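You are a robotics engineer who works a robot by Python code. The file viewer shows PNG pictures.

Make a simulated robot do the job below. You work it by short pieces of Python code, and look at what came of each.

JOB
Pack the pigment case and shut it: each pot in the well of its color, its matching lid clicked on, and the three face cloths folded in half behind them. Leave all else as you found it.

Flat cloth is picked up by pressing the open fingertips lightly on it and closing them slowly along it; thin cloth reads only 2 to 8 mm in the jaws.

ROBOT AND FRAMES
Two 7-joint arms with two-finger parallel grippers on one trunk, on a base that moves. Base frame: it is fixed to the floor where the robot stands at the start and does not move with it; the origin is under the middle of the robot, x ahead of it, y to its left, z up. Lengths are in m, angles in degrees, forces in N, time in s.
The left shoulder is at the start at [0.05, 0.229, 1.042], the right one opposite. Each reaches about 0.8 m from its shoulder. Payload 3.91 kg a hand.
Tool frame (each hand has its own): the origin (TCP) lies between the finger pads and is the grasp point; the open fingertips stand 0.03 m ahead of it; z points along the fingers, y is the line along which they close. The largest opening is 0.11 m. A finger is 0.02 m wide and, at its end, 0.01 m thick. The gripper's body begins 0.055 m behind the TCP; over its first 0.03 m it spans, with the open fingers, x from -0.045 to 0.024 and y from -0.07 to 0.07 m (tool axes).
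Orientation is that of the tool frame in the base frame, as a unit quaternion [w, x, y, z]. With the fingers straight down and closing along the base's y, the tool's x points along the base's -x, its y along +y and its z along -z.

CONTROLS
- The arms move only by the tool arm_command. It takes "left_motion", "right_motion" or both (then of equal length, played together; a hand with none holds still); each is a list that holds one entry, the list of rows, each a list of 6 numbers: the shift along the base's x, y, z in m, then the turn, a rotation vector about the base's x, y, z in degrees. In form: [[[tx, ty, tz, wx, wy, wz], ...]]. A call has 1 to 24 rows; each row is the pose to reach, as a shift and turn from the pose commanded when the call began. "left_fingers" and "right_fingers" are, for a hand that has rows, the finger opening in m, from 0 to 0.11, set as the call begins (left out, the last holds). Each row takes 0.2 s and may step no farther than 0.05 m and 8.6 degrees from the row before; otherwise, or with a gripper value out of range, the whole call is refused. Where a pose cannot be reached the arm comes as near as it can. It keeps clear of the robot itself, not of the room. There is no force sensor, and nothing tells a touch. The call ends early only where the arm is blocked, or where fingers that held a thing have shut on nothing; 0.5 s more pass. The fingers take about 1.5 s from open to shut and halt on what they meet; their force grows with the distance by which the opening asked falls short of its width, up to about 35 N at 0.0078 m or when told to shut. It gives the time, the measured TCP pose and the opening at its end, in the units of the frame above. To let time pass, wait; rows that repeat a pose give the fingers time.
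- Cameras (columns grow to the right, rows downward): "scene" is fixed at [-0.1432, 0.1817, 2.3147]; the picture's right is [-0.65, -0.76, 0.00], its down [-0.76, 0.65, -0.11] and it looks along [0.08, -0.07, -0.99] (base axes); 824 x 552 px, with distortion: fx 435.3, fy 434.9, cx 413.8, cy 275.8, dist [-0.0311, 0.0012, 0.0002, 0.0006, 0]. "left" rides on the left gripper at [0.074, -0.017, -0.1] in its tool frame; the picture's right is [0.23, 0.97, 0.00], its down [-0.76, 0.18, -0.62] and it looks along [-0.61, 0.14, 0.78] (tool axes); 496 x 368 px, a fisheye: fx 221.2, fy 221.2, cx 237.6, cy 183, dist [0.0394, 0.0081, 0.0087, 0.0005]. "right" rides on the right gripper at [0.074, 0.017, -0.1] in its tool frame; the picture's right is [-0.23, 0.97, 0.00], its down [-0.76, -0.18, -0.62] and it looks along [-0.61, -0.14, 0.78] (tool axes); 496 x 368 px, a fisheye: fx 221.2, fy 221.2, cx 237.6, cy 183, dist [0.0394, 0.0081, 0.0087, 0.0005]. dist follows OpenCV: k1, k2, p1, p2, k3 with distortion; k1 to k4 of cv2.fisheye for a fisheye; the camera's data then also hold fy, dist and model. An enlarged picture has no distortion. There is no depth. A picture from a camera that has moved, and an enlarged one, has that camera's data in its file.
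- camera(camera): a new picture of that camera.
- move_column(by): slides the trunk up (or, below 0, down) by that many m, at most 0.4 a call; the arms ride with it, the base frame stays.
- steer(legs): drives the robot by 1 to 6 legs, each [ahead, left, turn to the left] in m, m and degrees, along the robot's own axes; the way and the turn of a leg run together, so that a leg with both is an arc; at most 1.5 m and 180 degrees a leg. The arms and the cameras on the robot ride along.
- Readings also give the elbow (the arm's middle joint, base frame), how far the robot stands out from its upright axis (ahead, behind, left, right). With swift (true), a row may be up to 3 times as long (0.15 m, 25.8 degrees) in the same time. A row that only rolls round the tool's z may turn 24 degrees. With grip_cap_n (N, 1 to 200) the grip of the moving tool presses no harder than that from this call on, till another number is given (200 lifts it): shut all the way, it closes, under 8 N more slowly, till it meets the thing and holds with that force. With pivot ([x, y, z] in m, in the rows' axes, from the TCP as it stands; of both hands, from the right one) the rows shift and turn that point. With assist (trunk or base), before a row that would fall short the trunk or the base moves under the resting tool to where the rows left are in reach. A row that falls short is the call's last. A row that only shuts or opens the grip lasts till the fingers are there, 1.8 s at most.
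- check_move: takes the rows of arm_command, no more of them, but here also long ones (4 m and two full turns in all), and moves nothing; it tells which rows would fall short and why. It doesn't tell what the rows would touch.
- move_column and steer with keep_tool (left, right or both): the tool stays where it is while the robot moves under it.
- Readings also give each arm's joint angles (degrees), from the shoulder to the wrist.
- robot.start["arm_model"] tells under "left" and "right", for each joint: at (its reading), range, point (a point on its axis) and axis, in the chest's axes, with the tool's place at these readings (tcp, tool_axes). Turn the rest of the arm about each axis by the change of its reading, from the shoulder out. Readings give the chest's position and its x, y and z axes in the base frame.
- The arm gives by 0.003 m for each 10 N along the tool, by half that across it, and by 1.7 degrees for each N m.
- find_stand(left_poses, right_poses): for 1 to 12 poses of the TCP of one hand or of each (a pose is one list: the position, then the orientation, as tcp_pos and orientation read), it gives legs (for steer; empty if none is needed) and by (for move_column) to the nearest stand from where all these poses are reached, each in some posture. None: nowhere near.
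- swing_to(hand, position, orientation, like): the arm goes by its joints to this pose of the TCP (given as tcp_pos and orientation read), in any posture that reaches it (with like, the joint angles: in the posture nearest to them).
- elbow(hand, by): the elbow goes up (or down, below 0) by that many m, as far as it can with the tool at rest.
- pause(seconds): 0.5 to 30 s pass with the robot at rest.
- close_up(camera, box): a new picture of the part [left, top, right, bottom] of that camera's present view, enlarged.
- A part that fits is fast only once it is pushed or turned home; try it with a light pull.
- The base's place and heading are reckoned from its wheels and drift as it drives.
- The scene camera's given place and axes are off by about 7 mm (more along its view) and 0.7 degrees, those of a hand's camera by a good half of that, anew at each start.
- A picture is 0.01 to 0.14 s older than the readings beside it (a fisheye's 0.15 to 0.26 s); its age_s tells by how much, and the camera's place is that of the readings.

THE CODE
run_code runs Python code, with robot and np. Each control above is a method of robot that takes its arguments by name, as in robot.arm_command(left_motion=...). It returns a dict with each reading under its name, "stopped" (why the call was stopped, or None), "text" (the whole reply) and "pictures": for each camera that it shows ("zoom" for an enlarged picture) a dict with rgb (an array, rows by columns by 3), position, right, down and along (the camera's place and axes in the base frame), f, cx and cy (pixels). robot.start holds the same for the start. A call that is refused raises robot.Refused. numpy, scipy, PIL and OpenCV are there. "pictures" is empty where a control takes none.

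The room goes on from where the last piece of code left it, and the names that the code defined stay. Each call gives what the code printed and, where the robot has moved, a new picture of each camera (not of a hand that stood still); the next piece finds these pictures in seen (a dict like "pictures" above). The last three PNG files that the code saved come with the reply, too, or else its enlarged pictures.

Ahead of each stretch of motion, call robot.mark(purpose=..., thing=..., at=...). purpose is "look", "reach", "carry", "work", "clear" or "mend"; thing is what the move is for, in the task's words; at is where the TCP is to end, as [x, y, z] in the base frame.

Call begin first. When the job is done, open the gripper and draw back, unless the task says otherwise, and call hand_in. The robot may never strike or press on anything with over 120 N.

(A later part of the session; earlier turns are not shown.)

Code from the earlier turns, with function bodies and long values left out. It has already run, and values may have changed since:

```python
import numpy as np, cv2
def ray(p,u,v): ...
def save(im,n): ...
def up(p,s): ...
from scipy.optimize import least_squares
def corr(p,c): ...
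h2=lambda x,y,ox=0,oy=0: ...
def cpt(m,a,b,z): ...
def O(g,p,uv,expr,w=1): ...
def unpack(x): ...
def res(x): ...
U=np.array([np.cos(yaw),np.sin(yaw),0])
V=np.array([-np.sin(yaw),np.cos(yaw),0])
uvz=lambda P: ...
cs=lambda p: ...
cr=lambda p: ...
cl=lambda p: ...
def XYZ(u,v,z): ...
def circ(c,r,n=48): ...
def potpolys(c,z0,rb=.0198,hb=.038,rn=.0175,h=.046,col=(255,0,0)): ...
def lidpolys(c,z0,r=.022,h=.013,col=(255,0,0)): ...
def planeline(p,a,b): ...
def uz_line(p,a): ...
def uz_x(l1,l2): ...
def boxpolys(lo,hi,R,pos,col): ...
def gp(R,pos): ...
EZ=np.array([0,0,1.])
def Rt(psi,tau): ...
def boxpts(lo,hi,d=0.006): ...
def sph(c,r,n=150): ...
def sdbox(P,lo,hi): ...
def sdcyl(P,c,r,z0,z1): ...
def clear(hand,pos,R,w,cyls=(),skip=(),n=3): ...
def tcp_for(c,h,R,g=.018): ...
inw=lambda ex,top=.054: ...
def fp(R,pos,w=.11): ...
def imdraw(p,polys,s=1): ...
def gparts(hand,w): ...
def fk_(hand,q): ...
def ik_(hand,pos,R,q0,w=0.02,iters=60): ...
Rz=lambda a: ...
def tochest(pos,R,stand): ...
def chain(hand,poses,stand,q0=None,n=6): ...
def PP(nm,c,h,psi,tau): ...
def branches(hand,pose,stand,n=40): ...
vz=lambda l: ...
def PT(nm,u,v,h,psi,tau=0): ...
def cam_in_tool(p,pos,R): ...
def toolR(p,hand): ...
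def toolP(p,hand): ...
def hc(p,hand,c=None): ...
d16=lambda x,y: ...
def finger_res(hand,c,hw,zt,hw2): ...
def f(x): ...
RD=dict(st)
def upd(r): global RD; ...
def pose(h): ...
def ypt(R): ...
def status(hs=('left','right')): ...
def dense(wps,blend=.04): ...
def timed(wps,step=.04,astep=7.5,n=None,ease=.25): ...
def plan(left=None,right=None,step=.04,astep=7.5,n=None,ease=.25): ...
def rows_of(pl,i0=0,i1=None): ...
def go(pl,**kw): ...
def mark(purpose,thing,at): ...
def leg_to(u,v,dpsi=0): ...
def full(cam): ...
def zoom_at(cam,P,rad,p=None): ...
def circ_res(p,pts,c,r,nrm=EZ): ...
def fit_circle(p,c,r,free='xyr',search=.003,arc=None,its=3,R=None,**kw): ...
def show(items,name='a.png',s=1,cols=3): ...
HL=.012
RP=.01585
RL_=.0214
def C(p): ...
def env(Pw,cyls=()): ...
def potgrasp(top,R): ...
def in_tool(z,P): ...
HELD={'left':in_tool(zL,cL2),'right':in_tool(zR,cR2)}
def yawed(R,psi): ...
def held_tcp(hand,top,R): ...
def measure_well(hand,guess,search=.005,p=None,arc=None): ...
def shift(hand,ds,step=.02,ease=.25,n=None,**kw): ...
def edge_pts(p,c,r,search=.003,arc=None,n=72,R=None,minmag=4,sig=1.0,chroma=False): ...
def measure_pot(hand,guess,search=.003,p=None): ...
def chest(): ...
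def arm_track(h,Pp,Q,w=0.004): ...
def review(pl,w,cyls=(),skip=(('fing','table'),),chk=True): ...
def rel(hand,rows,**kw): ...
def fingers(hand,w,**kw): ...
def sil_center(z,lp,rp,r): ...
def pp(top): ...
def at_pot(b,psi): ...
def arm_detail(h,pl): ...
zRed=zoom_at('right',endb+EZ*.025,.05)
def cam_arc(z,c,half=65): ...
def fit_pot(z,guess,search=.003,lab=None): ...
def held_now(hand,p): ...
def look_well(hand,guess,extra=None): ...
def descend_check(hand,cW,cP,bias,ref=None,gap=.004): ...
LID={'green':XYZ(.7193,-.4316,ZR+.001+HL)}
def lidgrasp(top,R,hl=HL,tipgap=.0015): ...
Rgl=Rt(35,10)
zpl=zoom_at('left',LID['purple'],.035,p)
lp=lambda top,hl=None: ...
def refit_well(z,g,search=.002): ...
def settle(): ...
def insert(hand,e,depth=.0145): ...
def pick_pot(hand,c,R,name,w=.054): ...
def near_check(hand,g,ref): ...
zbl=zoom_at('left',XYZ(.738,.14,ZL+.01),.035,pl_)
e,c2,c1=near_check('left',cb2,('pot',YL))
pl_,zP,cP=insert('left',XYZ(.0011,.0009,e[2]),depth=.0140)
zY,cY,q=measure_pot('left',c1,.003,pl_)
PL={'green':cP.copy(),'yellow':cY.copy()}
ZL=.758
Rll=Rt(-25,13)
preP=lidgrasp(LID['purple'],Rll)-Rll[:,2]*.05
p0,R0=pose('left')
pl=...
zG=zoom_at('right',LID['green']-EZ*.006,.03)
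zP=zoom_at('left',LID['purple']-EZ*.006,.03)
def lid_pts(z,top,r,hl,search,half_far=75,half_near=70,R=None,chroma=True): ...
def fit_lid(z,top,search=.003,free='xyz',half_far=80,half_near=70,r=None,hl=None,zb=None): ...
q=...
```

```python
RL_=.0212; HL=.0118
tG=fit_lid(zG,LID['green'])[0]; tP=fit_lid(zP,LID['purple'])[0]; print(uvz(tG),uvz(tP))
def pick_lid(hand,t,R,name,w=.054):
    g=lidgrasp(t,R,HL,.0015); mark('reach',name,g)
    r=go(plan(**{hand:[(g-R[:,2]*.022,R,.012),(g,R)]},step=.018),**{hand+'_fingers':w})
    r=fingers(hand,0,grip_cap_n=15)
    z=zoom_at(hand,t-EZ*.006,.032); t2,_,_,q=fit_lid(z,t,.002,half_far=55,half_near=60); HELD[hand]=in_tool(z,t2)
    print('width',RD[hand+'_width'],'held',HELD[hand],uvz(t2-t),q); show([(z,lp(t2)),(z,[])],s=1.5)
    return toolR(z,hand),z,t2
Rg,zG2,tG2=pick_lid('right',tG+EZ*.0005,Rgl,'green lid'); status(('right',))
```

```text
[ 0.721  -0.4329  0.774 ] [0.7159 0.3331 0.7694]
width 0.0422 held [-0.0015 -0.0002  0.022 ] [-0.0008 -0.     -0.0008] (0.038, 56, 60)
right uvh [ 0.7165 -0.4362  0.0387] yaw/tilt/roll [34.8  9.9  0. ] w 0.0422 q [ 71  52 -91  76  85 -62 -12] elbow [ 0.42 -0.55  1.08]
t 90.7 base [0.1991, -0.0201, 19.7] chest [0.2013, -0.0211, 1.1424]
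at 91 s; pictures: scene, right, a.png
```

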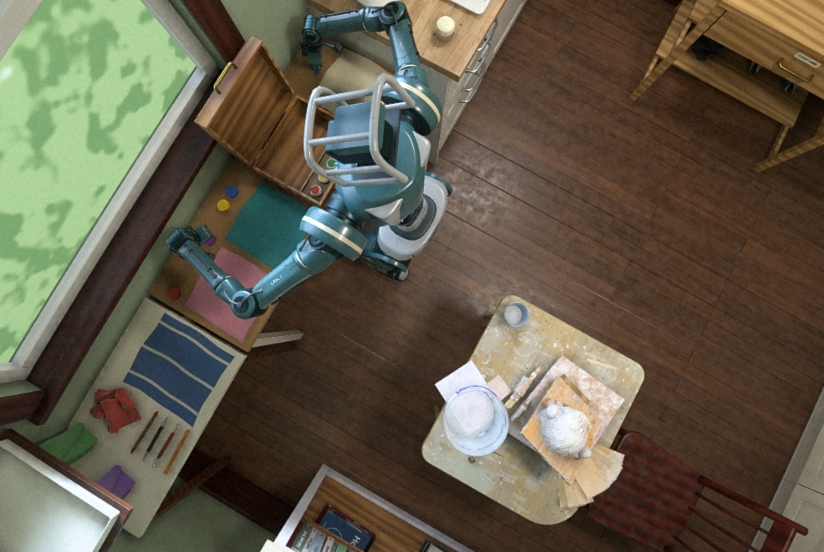

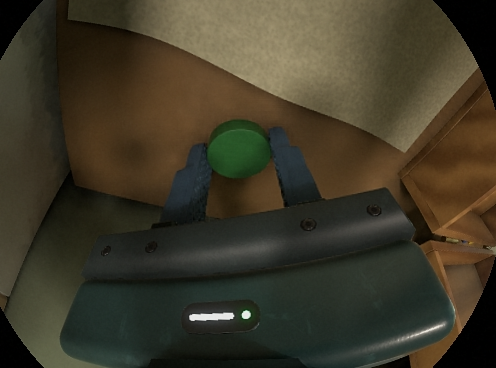

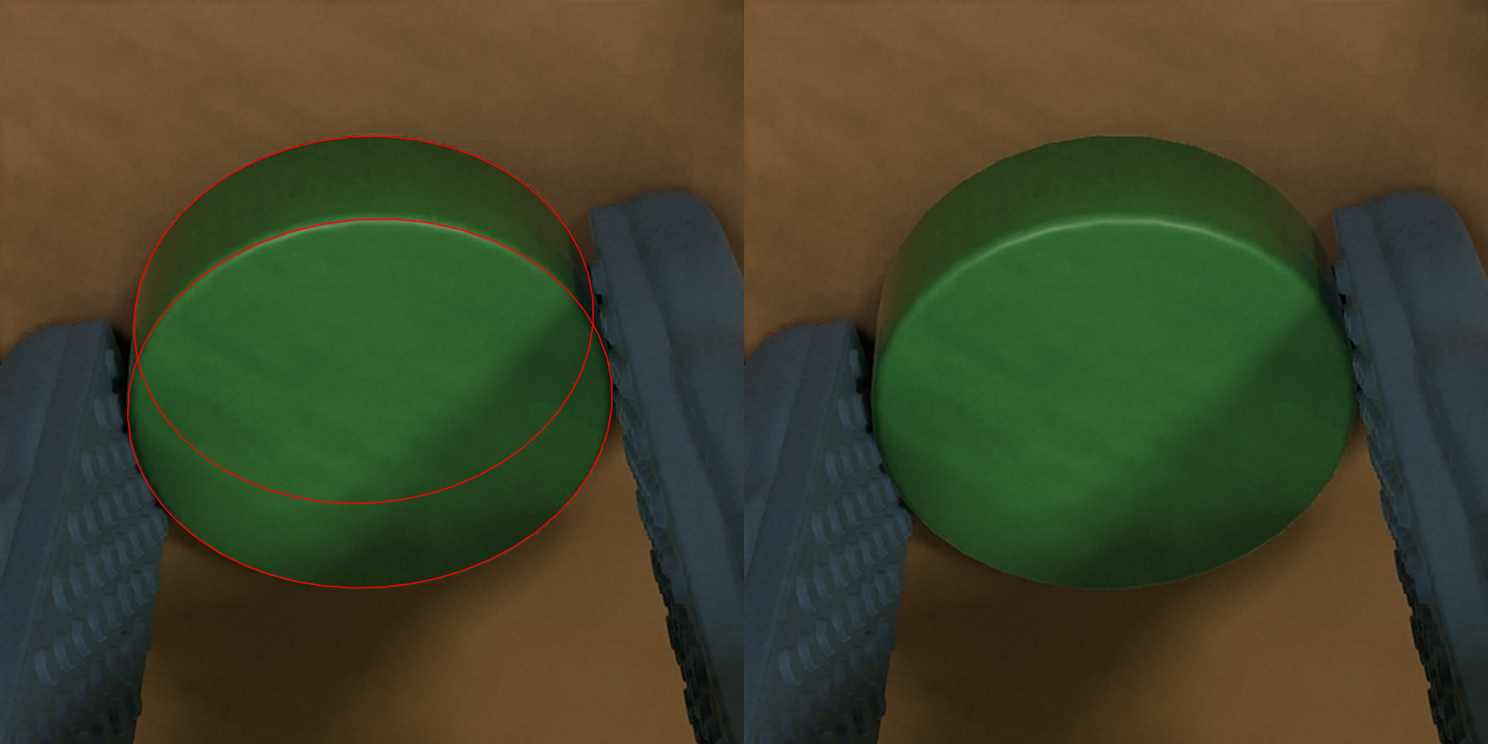

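```python
settle(); print(RD['right_width'])
z=zoom_at('right',tG2-EZ*.006,.032); t2,_,_,q=fit_lid(z,tG2,.002,half_far=55,half_near=60); print(in_tool(z,t2),q); show([(z,[])],s=2)
```

```text
0.042
[-0.0015 -0.0002  0.0221] (0.037, 51, 60)
at 91 s; pictures: scene, a.png
```

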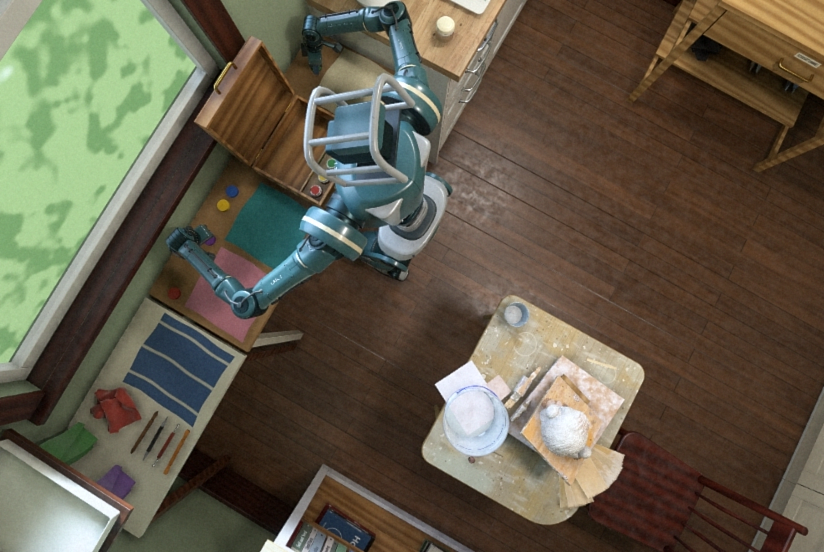

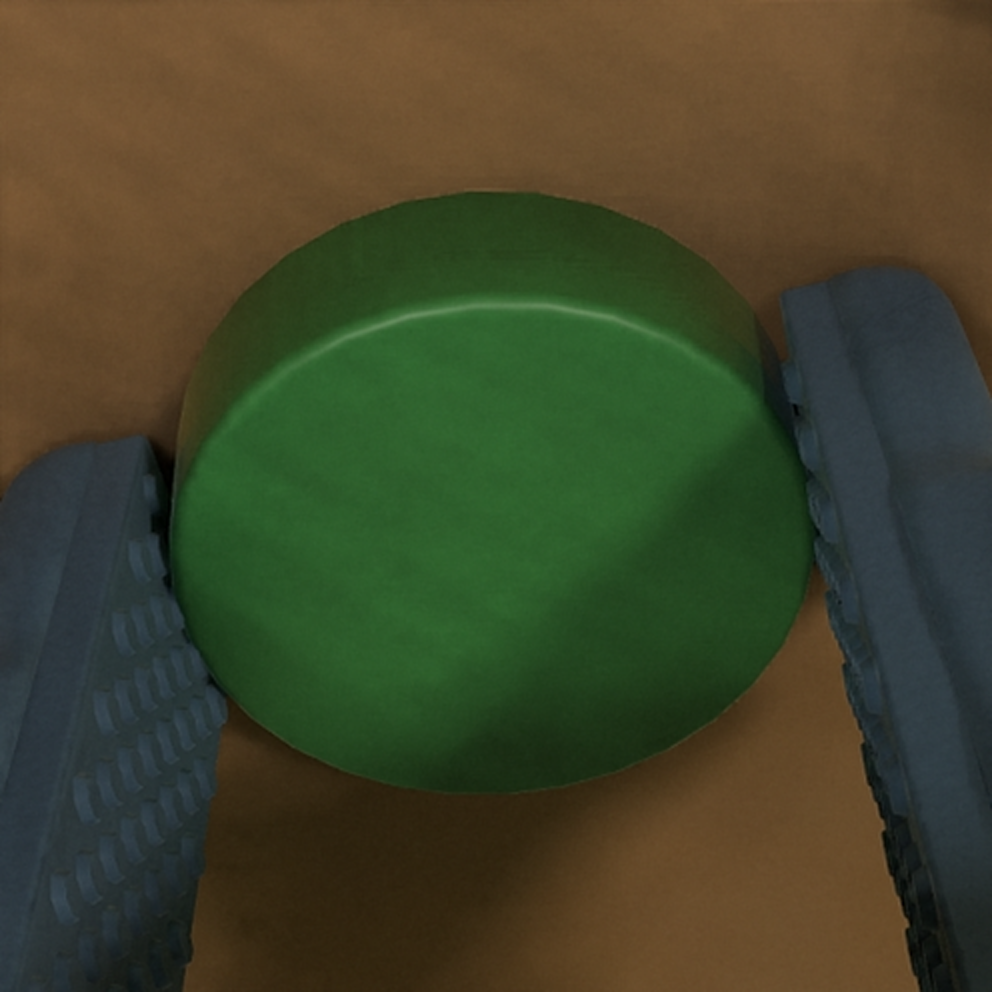

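```python
HELD['right']=in_tool(z,t2); Rg=toolR(z,'right')
PR={'green':XYZ(.4557,-.1225,.8102)}; PR['blue']=PR['green']-V*.0566
Rw=yawed(Rg,90); p0=pose('right')[0]
hov=held_tcp('right',PR['green']+EZ*(.022+HL),Rw)
pl=plan(right=[(p0+EZ*.05-U*.01,Rg,.03),(XYZ(.60,-.35,hov[2]+.04),yawed(Rg,60),.08),(hov+EZ*.035-V*.01,Rw,.035),(hov,Rw)],step=.042,astep=8)
OFF=np.array([-.006,.006,.006])
review(pl,.042,chk=False)
print(np.round([uvz(p+R@HELD['right'])-[0,0,.762+HL] for p,R in zip(pl['right'][1],pl['right'][2].as_matrix())],3))
```

```text
right 16 rows; hand [((0.0113, 'fing', 'front'), 15), ((0.0143, 'fing', 'front'), 14)] | arm (0.063, 'cab', 52, np.float64(0.0), [0.42, -0.56, 1.08]) min joint margin 10 max err 0.0 q end [ 74  30 -95 131  69 -79  11]
[[ 0.72  -0.433  0.005]
 [ 0.717 -0.433  0.019]
 [ 0.709 -0.43   0.042]
 [ 0.687 -0.414  0.063]
 [ 0.658 -0.39   0.079]
 [ 0.63  -0.366  0.093]
 [ 0.603 -0.337  0.103]
 [ 0.577 -0.307  0.108]
 [ 0.554 -0.274  0.109]
 [ 0.531 -0.242  0.108]
 [ 0.508 -0.209  0.107]
 [ 0.486 -0.176  0.106]
 [ 0.466 -0.147  0.103]
 [ 0.457 -0.13   0.088]
 [ 0.456 -0.124  0.075]
 [ 0.456 -0.123  0.07 ]]
at 91 s; pictures: none, as the robot has not moved
```

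```python
mark('carry','green lid',hov)
r=go(pl,right_fingers=0,grip_cap_n=200); settle(); status(('right',))
def held_lid(hand,p,search=.0015):
    g=held_now(hand,p); z=zoom_at(hand,g-EZ*.006,.034,p); t,_,_,q=fit_lid(z,g,search,half_far=55,half_near=60); return z,t,q
def lid_check(hand,g,ref=None,half=60):
    p=full(hand); z,t,q=held_lid(hand,p); print('held',in_tool(z,t),HELD[hand],q)
    if ref is not None:
        kind,c0=ref
        if kind=='pot': zr,c1,q=measure_pot(hand,c0,.003,p)
        else:
            zr=zoom_at(hand,c0-EZ*.005,.035,p); c1,_,_,q=fit_lid(zr,c0)
        print('ref moved',uvz(c1-c0),q); g=g+(c1-c0)
    else: c1=None
    zt=zoom_at(hand,g+EZ*.008,.034,p); arc=cam_arc(zt,g,half)
    c,_,pts,q=fit_circle(zt,g,RP,free='xy',search=.003,arc=arc,chroma=True,minmag=2)
    c,_,pts,q=fit_circle(zt,c,RP,free='xy',search=.0006,arc=arc,minmag=2,its=1); print('pot arc vs ref',uvz(c-g),q)
    e=c-t; print('pot top - lid top',uvz(e))
    it=[(zt,[(circ(c,RP),(255,0,0))]+lp(t))]
    if ref is not None: it.append((zr,[(circ(c1,RP),(255,0,0))] if kind=='pot' else lp(c1)))
    show(it,s=1.4)
    return e,c,c1,t,z
e,cpot,cref,t,z=lid_check('right',PR['green'],('pot',PR['blue']))
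```

```text
right uvh [ 0.4554 -0.1277  0.1093] yaw/tilt/roll [90.1 10.   0.4] w 0.0418 q [ 76  30 -97 131  70 -78  12] elbow [ 0.5  -0.46  1.07]
t 95.3 base [0.1991, -0.0201, 19.7] chest [0.2014, -0.0211, 1.1425]
held [-0.0014 -0.0001  0.0218] [-0.0015 -0.0002  0.0221] (0.063, 60, 48)
ref moved [-0.0007 -0.0003 -0.0012] (0.025, 120)
pot arc vs ref [0.0001 0.0005 0.    ] (0.014, 72)
pot top - lid top [ 0.0015  0.0003 -0.0357]
at 95 s; pictures: scene, right, a.png
```

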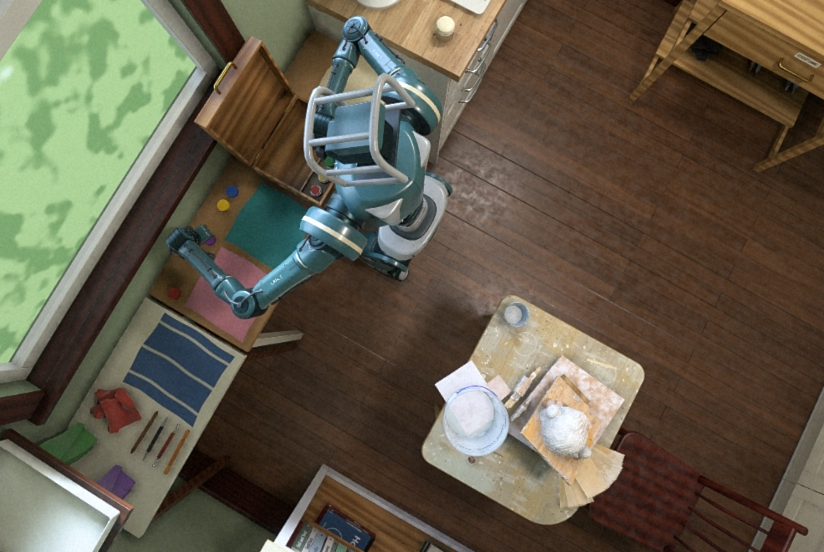

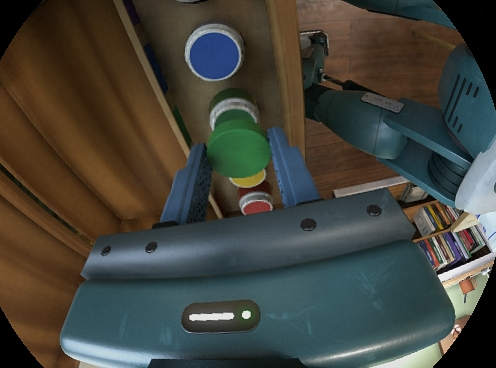

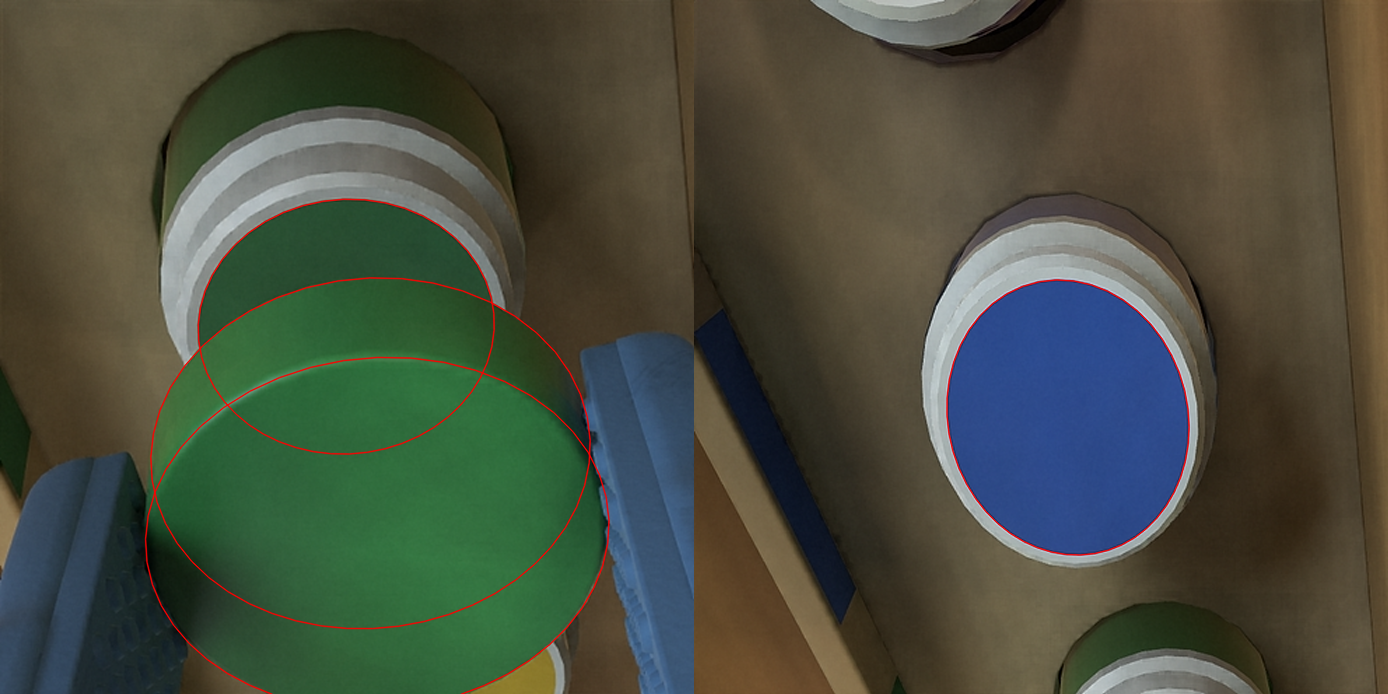

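```python
HELD['right']=in_tool(z,t); P_h=toolP(z,'right')
dxy=np.r_[e[:2],0]
mark('work','green lid',pose('right')[0]+dxy-EZ*.038)
r=shift('right',[(dxy-EZ*.008,.004),dxy-EZ*.033],step=.01); settle()
def lid_state(hand,ref,P_h,cmd):
    p=full(hand); z,t,q=held_lid(hand,p)
    kind,c0=ref
    if kind=='pot': zr,c1,q2=measure_pot(hand,c0,.003,p)
    else:
        zr=zoom_at(hand,c0-EZ*.005,.035,p); c1,_,_,q2=fit_lid(zr,c0)
    print('held',in_tool(z,t),'was',HELD[hand],q,'| tool moved',uvz(toolP(p,hand)-P_h),'cmd',cmd,ypt(toolR(p,hand)))
    print('lid top - ref top',uvz(t-c1),'ref moved',uvz(c1-c0),q2,'w',RD[hand+'_width'])
    zz=zoom_at(hand,t-EZ*.012,.036,p); show([(zz,[]),(z,lp(t))],s=1.4); return zz,t,c1
zz,t1,c1=lid_state('right',('pot',cref),P_h,-.033)
```

```text
held [-0.0028 -0.0004  0.0236] was [-0.0014 -0.0001  0.0218] (0.114, 58, 56) | tool moved [ 0.0018  0.0008 -0.0289] cmd -0.033 [90.2 10.4  0.2]
lid top - ref top [0.0005 0.0596 0.005 ] ref moved [ 0.0003 -0.0001  0.0002] (0.022, 120) w 0.0418
at 97 s; pictures: scene, right, a.png
```

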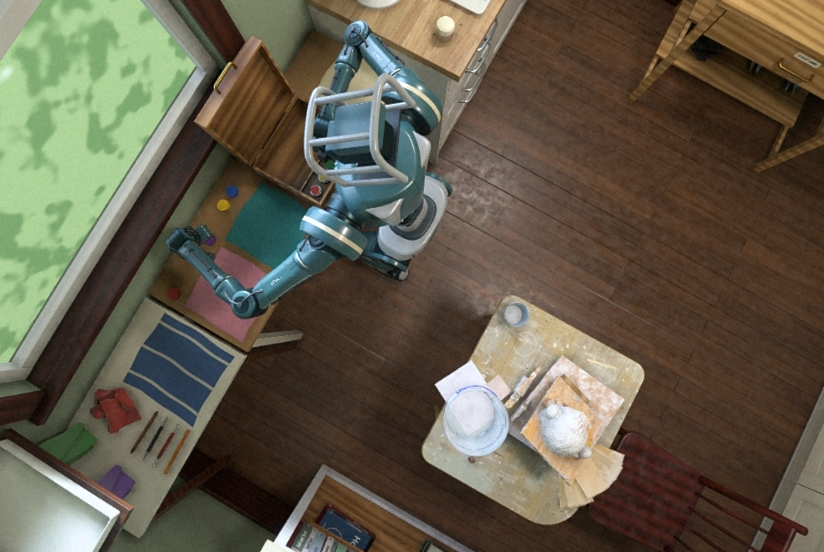

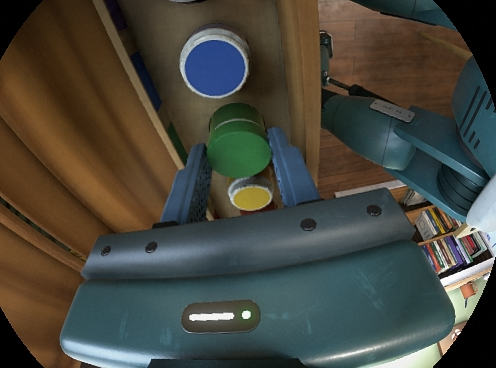

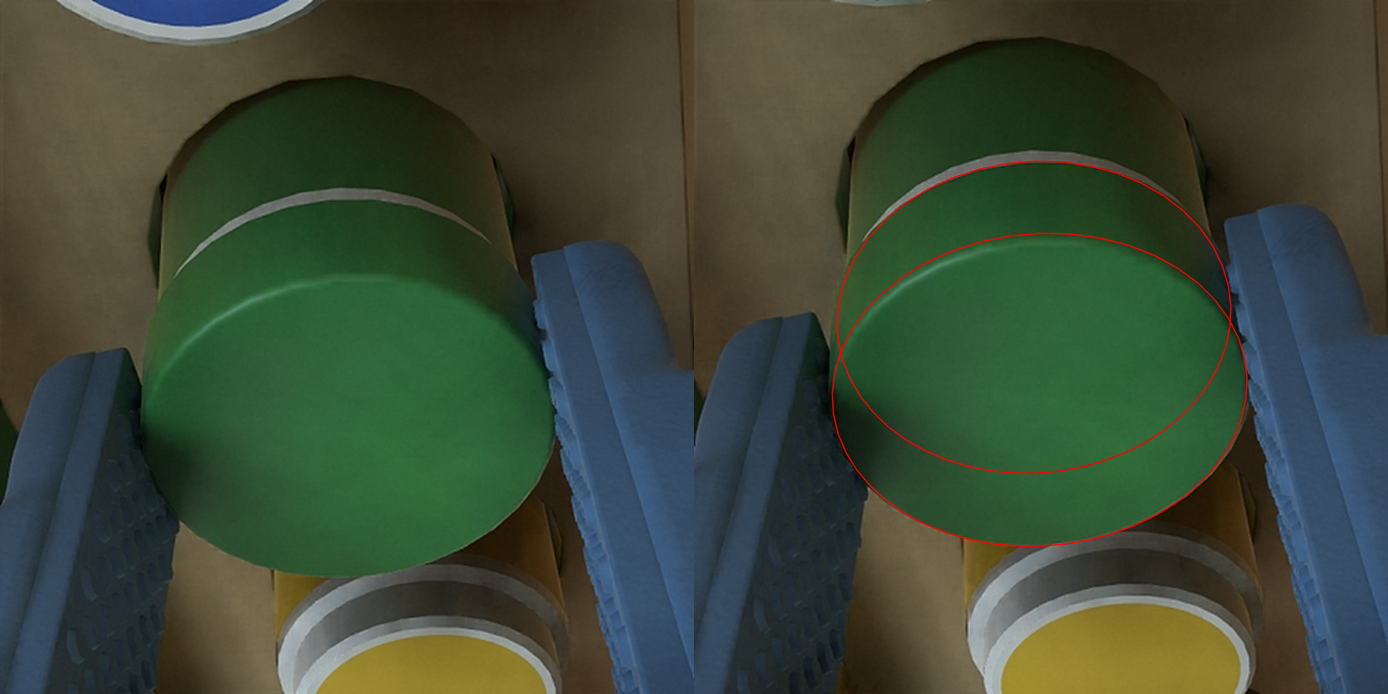

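```python
r=rel('right',[-EZ*.002,-EZ*.004,-EZ*.005]); settle()
zz,t2,c1=lid_state('right',('pot',cref),P_h,-.038)
```

```text
held [-0.002  -0.0002  0.0219] was [-0.0014 -0.0001  0.0218] (0.043, 58, 52) | tool moved [ 0.0018  0.0004 -0.0297] cmd -0.038 [90.3 10.4  0. ]
lid top - ref top [0.0005 0.058  0.0058] ref moved [0.0002 0.0001 0.0003] (0.021, 120) w 0.0418
at 99 s; pictures: scene, a.png
```

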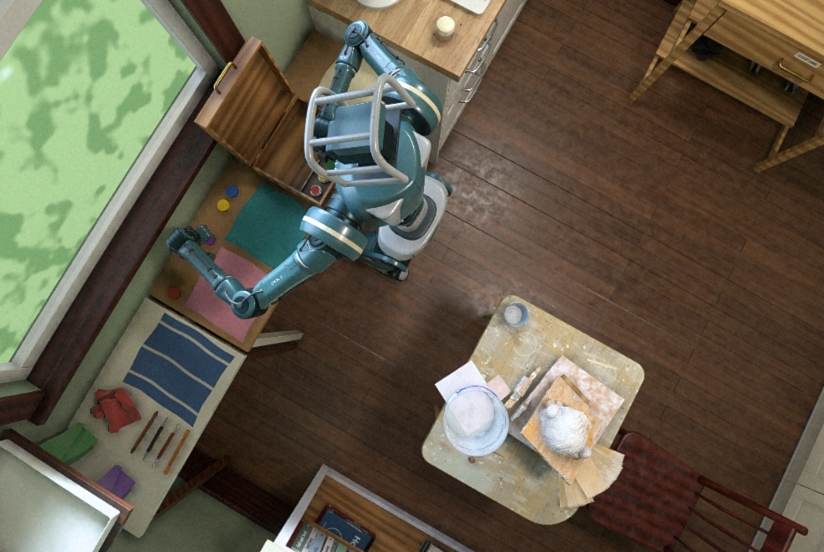

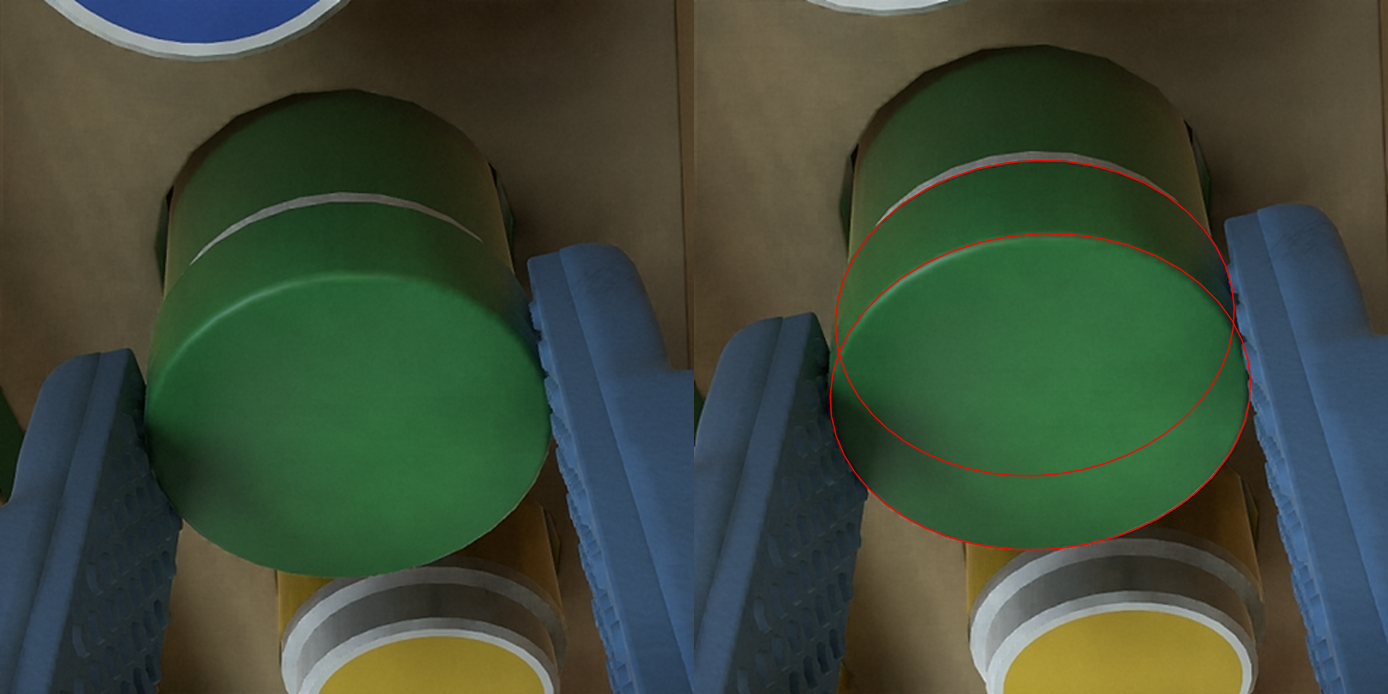

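```python
zz_pressed=zz
r=rel('right',[EZ*.005,EZ*.010,EZ*.0135]); settle()
zz,t3,c1=lid_state('right',('pot',cref),P_h,-.0245)
```

```text
held [-0.002  -0.0002  0.0219] was [-0.0014 -0.0001  0.0218] (0.05, 60, 50) | tool moved [ 0.0019  0.0005 -0.0243] cmd -0.0245 [90.1 10.   0.2]
lid top - ref top [0.0004 0.058  0.0113] ref moved [ 0.0002 -0.      0.0001] (0.021, 120) w 0.0418
at 100 s; pictures: scene, right, a.png
```

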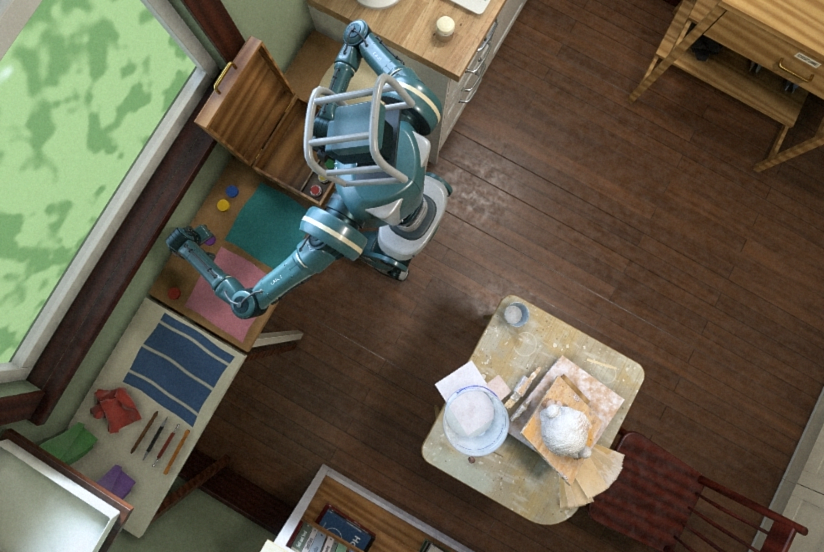

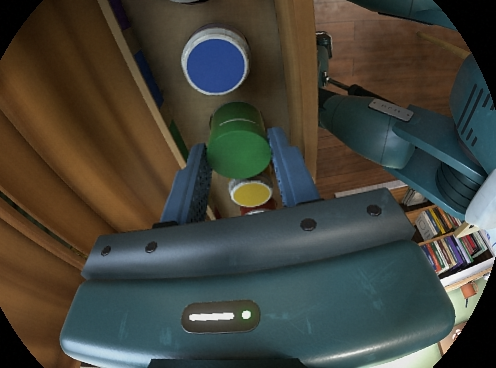

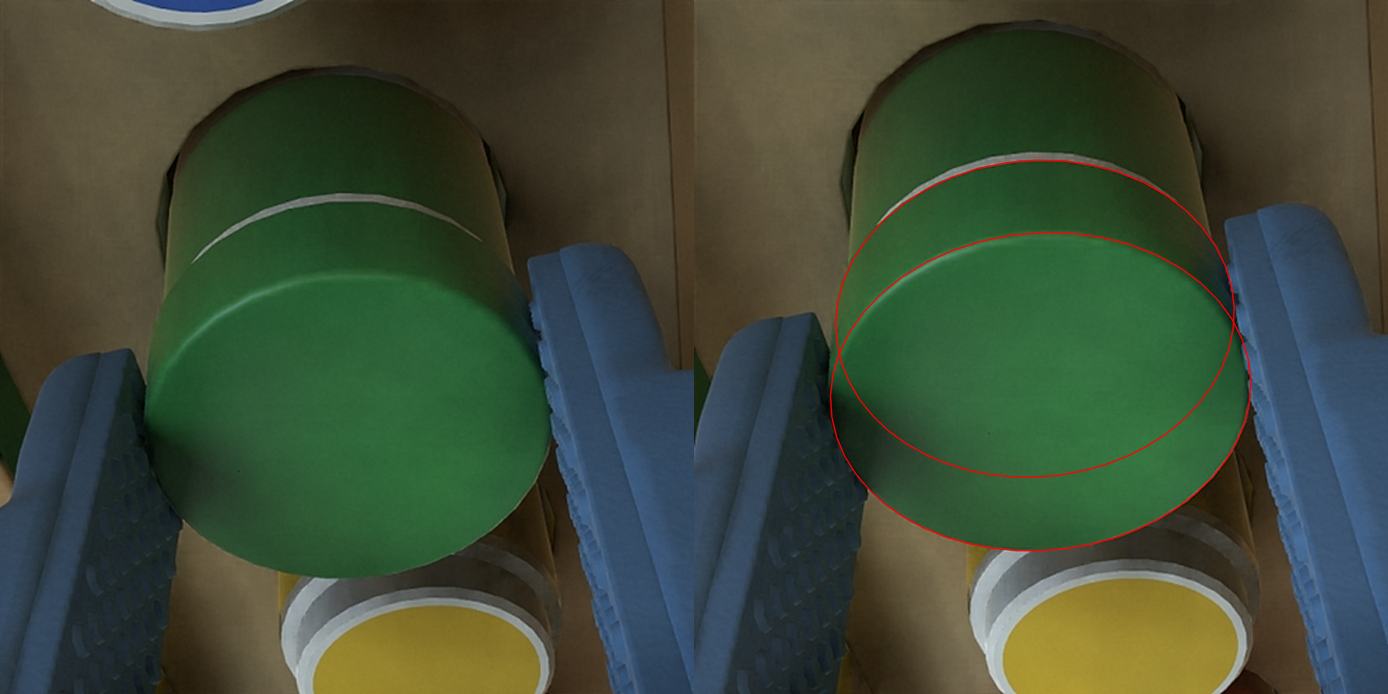

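```python
# pot profile from the side view of the red pot (front faces)
def front_h(z,cxy,r,uv):
    o,d=ray(C(z),*uv); a=d[:2]@d[:2]; b=2*(o[:2]-cxy)@d[:2]; c=(o[:2]-cxy)@(o[:2]-cxy)-r*r
    t=(-b-np.sqrt(b*b-4*a*c))/(2*a); return (o+t*d)[2]
sc=sil_center(zRed,h2(318,440),h2(680,440),.0201); nk=sil_center(zRed,h2(386,660),h2(700,600),1.0)
o=C(zRed)['position']; rn=np.linalg.norm(sc-o[:2])/np.linalg.norm(nk-o[:2]); print('neck r',rn)
b=front_h(zRed,sc,.02,h2(470,252))
for nm,r_,uv in [('label bottom',.0201,(480,322)),('label top',.0201,(520,573)),('body top',.02,(523,586)),('neck bottom',rn,(526,595)),('neck top',rn,(535,648)),('top',rn-.001,(540,664))]:
    print(nm,round(front_h(zRed,sc,r_,h2(*uv))-b,4))
zs_=zoom_at('right',t3-EZ*.016-V*.018,.016)
save(np.hstack([up(zs_,1.6)['rgb'],cv2.resize(up(zRed,2)['rgb'][200:750,250:800],(794,794),interpolation=cv2.INTER_CUBIC)]),'a.png')
```

```text
neck r 0.01814225393856699
label bottom 0.007
label top 0.032
body top 0.0333
neck bottom 0.0341
neck top 0.0395
top 0.0412
at 100 s; pictures: a.png
```

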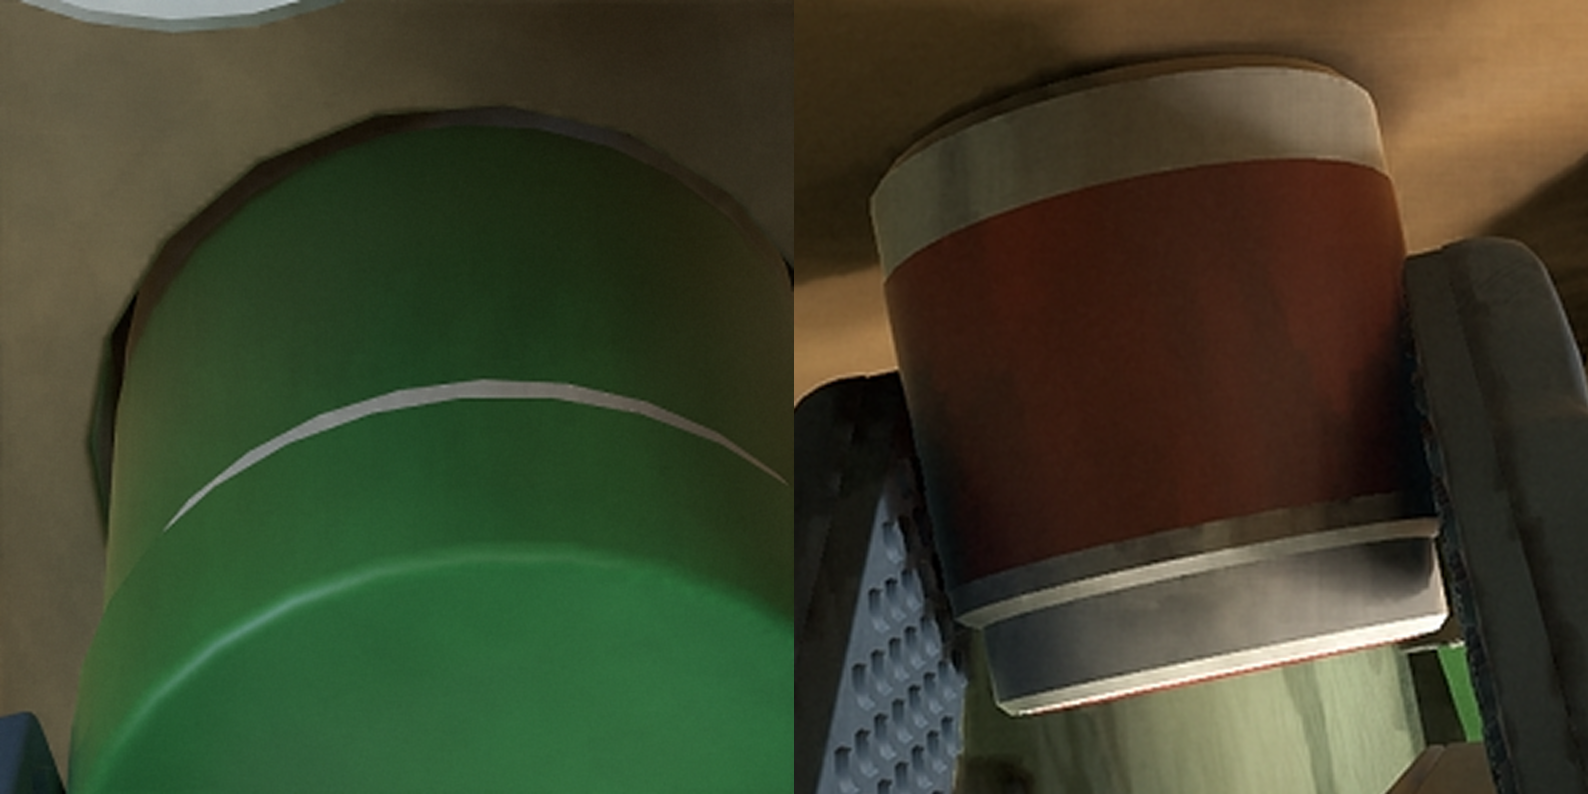

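```python
SEAT=.0058
r=rel('right',[-EZ*.003,-EZ*.0052])
park=XYZ(.55,-.40,.762+.17)
mark('clear','green lid',park)
r=fingers('right',.048)
p0,R0=pose('right')
pl=plan(right=[(p0+EZ*.055,R0,.025),(park,Rt(75,5))]); review(pl,.048,chk=False)
r=go(pl); status(('right',))
tP=fit_lid(zoom_at('left',tP-EZ*.006,.03),tP)[0]; print(uvz(tP))
Rg,zL2,tL2=pick_lid('left',tP,Rll,'purple lid')
```

```text
right 12 rows; hand [((0.0086, 'fing', 'front'), 0), ((0.0088, 'fing', 'front'), 1)] | arm (0.101, 'cab', 15, np.float64(0.0), [0.49, -0.46, 1.06]) min joint margin 9 max err 0.0 q end [ 84  76 -88 122  89 -83 -30]
right uvh [ 0.5502 -0.4002  0.1755] yaw/tilt/roll [74.8  5.1 -0.1] w 0.0477 q [ 84  76 -87 122  89 -83 -30] elbow [ 0.32 -0.62  1.13]
t 104.2 base [0.1991, -0.0201, 19.7] chest [0.2014, -0.021, 1.1425]
[0.716  0.3332 0.7694]
width 0.0425 held [-0.0012  0.0005  0.0223] [-0.0005  0.0003 -0.0004] (0.056, 60, 60)
at 106 s; pictures: scene, right, left, a.png
```

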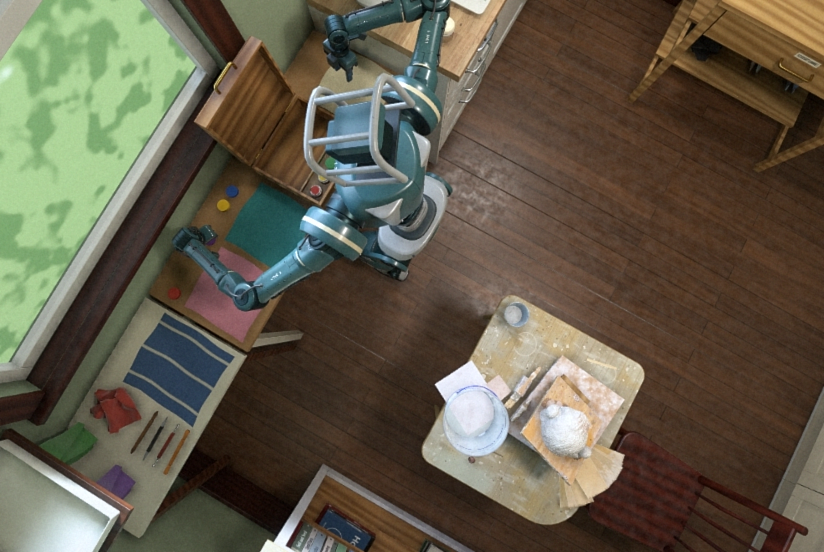

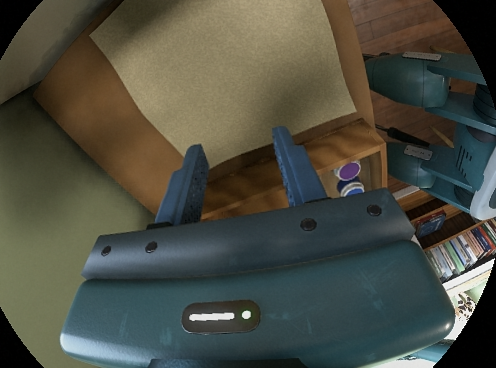

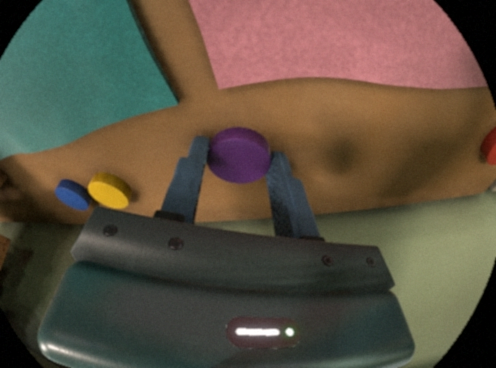

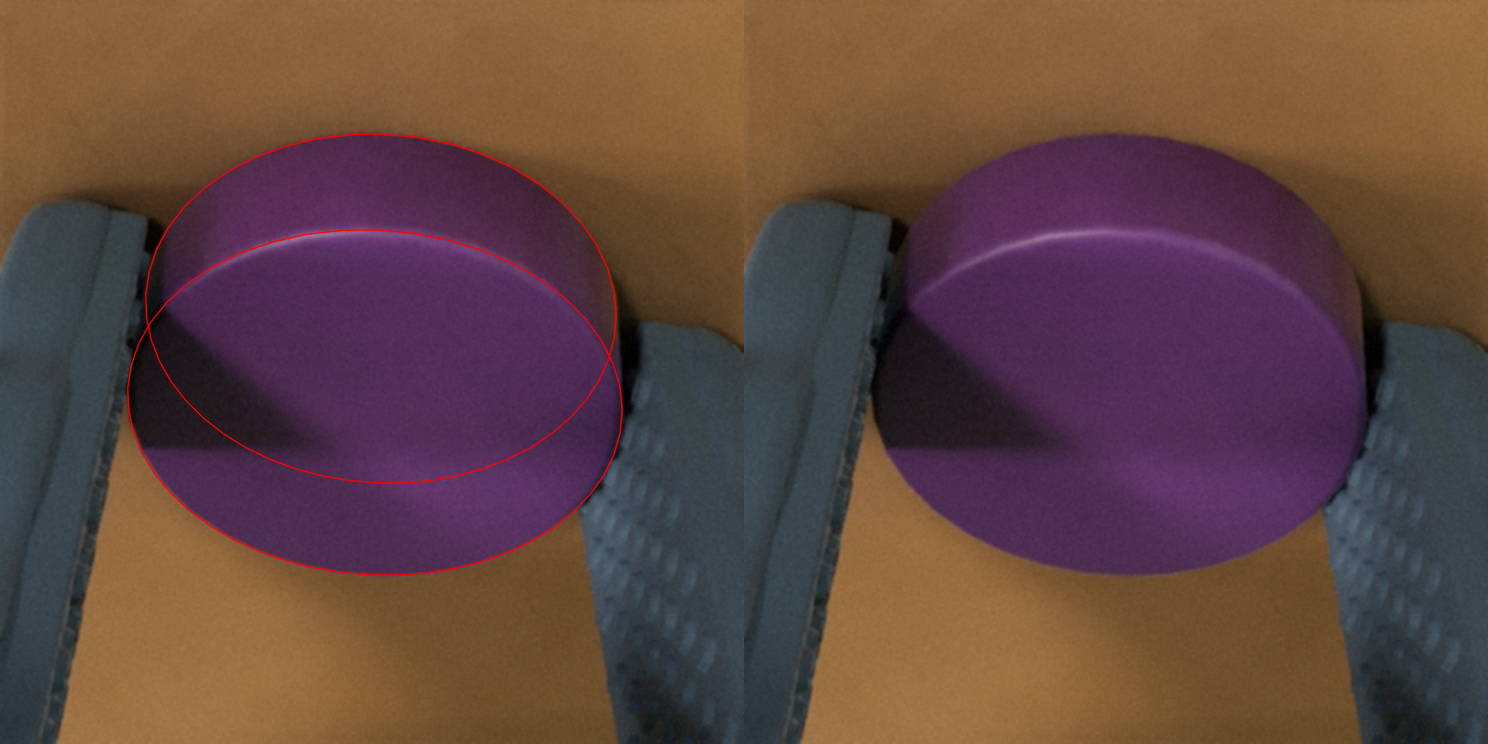

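```python
RL_=.0211
t,_,_,q=fit_lid(zL2,tL2,.002,half_far=55,half_near=60); HELD['left']=in_tool(zL2,t)
PL['purple']=XYZ(.4585,-.2406,.8053); PL['blue']=XYZ(.4576,-.1848,.8052)
OFF=np.array([-.005,.002,.002])
def carry_lid(hand,Rg,target,psi,via,name,step=.048):
    Rw=yawed(Rg,psi); p0=pose(hand)[0]
    hov=held_tcp(hand,target+EZ*(.022+HL),Rw)
    wps=[(p0+EZ*.05-U*.012,Rg,.03)]+[(XYZ(u,v,hov[2]+.04),yawed(Rg,a),.12) for u,v,a in via]+[(hov+EZ*.036,Rw,.04),(hov,Rw)]
    pl=plan(**{hand:wps},step=step,astep=8.3); review(pl,.042,chk=False)
    tr=np.array([uvz(p+R@HELD[hand])-[0,0,.758+HL] for p,R in zip(pl[hand][1],pl[hand][2].as_matrix())])
    near=tr[(tr[:,1]<.07)&(tr[:,1]>-.01)]; print('lid height over the case wall',near[:,2].round(3))
    assert (near[:,2]>.085).all() or target@V>-.05
    mark('carry',name,hov)
    r=go(pl,**{hand+'_fingers':0},grip_cap_n=200); settle(); status((hand,))
carry_lid('left',Rg,PL['purple'],-90,[(.59,.15,-55)],'purple lid')
e,cpot,cref,t,z=lid_check('left',PL['purple'],('pot',PL['blue']))
```

```text
left 20 rows; hand [((0.0121, 'fing', 'front'), 19), ((0.0144, 'fing', 'front'), 18)] | arm (0.049, 'sill', 47, np.float64(0.0), [0.38, 0.39, 1.03]) min joint margin 18 max err 0.0 q end [ 67  -3 -90 103  65 -83  15]
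lid height over the case wall [0.108 0.108]
left uvh [ 0.4576 -0.2342  0.1042] yaw/tilt/roll [-90.1  13.1   0.2] w 0.0418 q [ 58  -3 -84 103  58 -91  11] elbow [0.5  0.1  0.98]
t 111.3 base [0.1991, -0.0201, 19.7] chest [0.2014, -0.0211, 1.1428]
held [-0.0007  0.0003  0.0214] [-0.0009  0.0004  0.0218] (0.06, 60, 43)
ref moved [-0.0002 -0.0002 -0.0009] (0.028, 120)
pot arc vs ref [ 0.0006 -0.0013  0.    ] (0.019, 72)
pot top - lid top [ 0.0019 -0.0011 -0.0356]
at 111 s; pictures: scene, left, a.png
```

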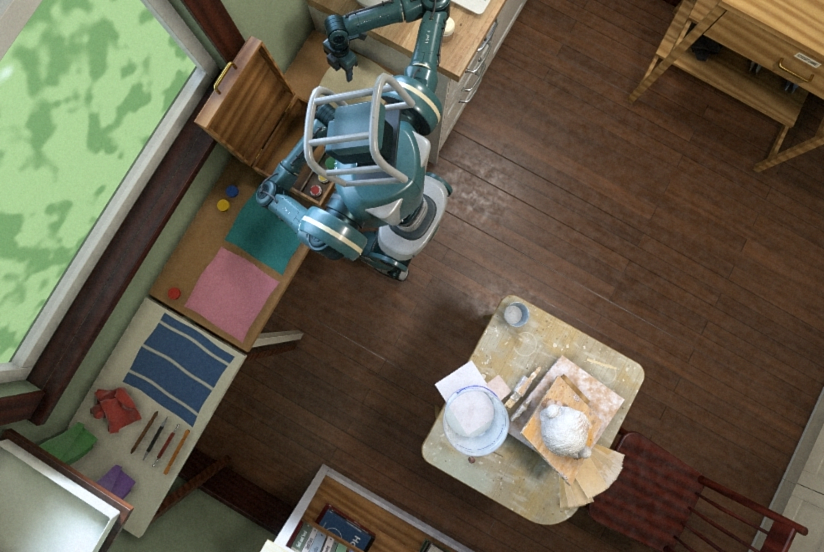

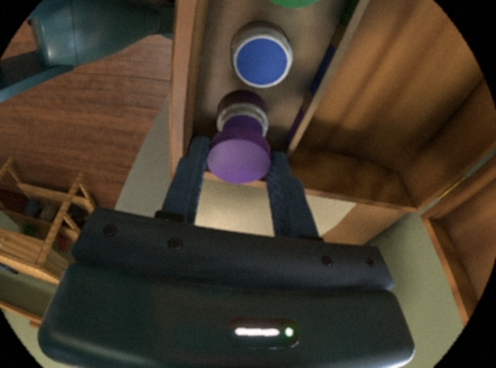

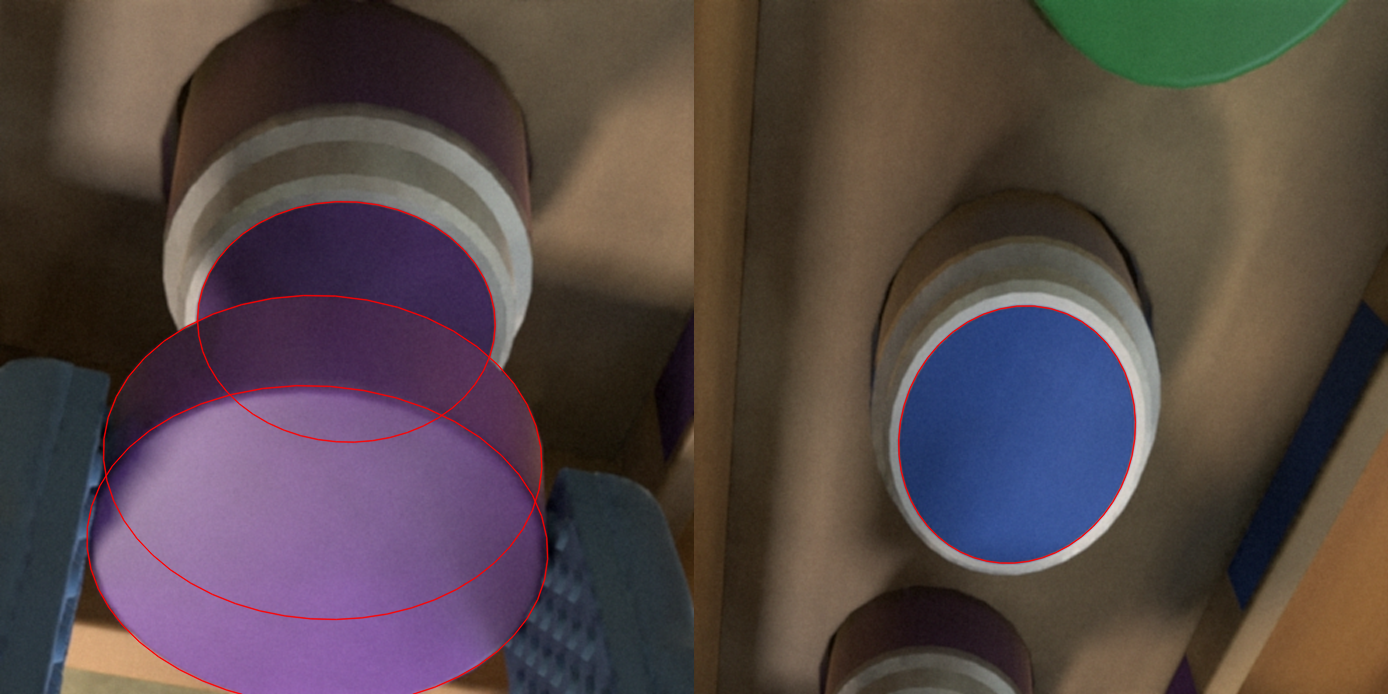

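```python
def press_lid(hand,e,t,z,ref,name,over=.0085):
    HELD[hand]=in_tool(z,t); P_h=toolP(z,hand); dxy=np.r_[e[:2],0]; seat=e[2]+SEAT
    mark('work',name,pose(hand)[0]+dxy+EZ*seat)
    zs=[-.006,-.014,seat+.009,seat+.004,seat,seat-.004,seat-over+.001,seat-over]
    r=rel(hand,[dxy*(.8 if i==0 else 1)+EZ*z_ for i,z_ in enumerate(zs)]); settle()
    print('expected seat',round(seat,4))
    zz,t2,c1=lid_state(hand,ref,P_h,seat-over)
    return P_h,seat-over,zz
def pull_lid(hand,P_h,cmd,ref,zz0):
    dz=(toolP(zz0,hand)-P_h)[2]; up_=dz-cmd+.005
    r=rel(hand,[EZ*up_*.4,EZ*up_*.8,EZ*up_]); settle()
    zz,t3,c1=lid_state(hand,ref,P_h,cmd+up_)
    show([(zz0,[]),(zz,[])],s=1.4); return zz
P_h,cmd,zz0=press_lid('left',XYZ(.0018,-.0008,e[2]),t,z,('pot',cref),'purple lid')
```

```text
expected seat -0.0298
held [-0.0034  0.0011  0.025 ] was [-0.0007  0.0003  0.0214] (0.152, 51, 50) | tool moved [ 0.0018 -0.0005 -0.0288] cmd -0.03827666804623916 [-90.4  13.4  -0.1]
lid top - ref top [ 0.0021 -0.0604  0.004 ] ref moved [ 0.      0.0004 -0.    ] (0.033, 120) w 0.0418
at 114 s; pictures: scene, left, a.png
```

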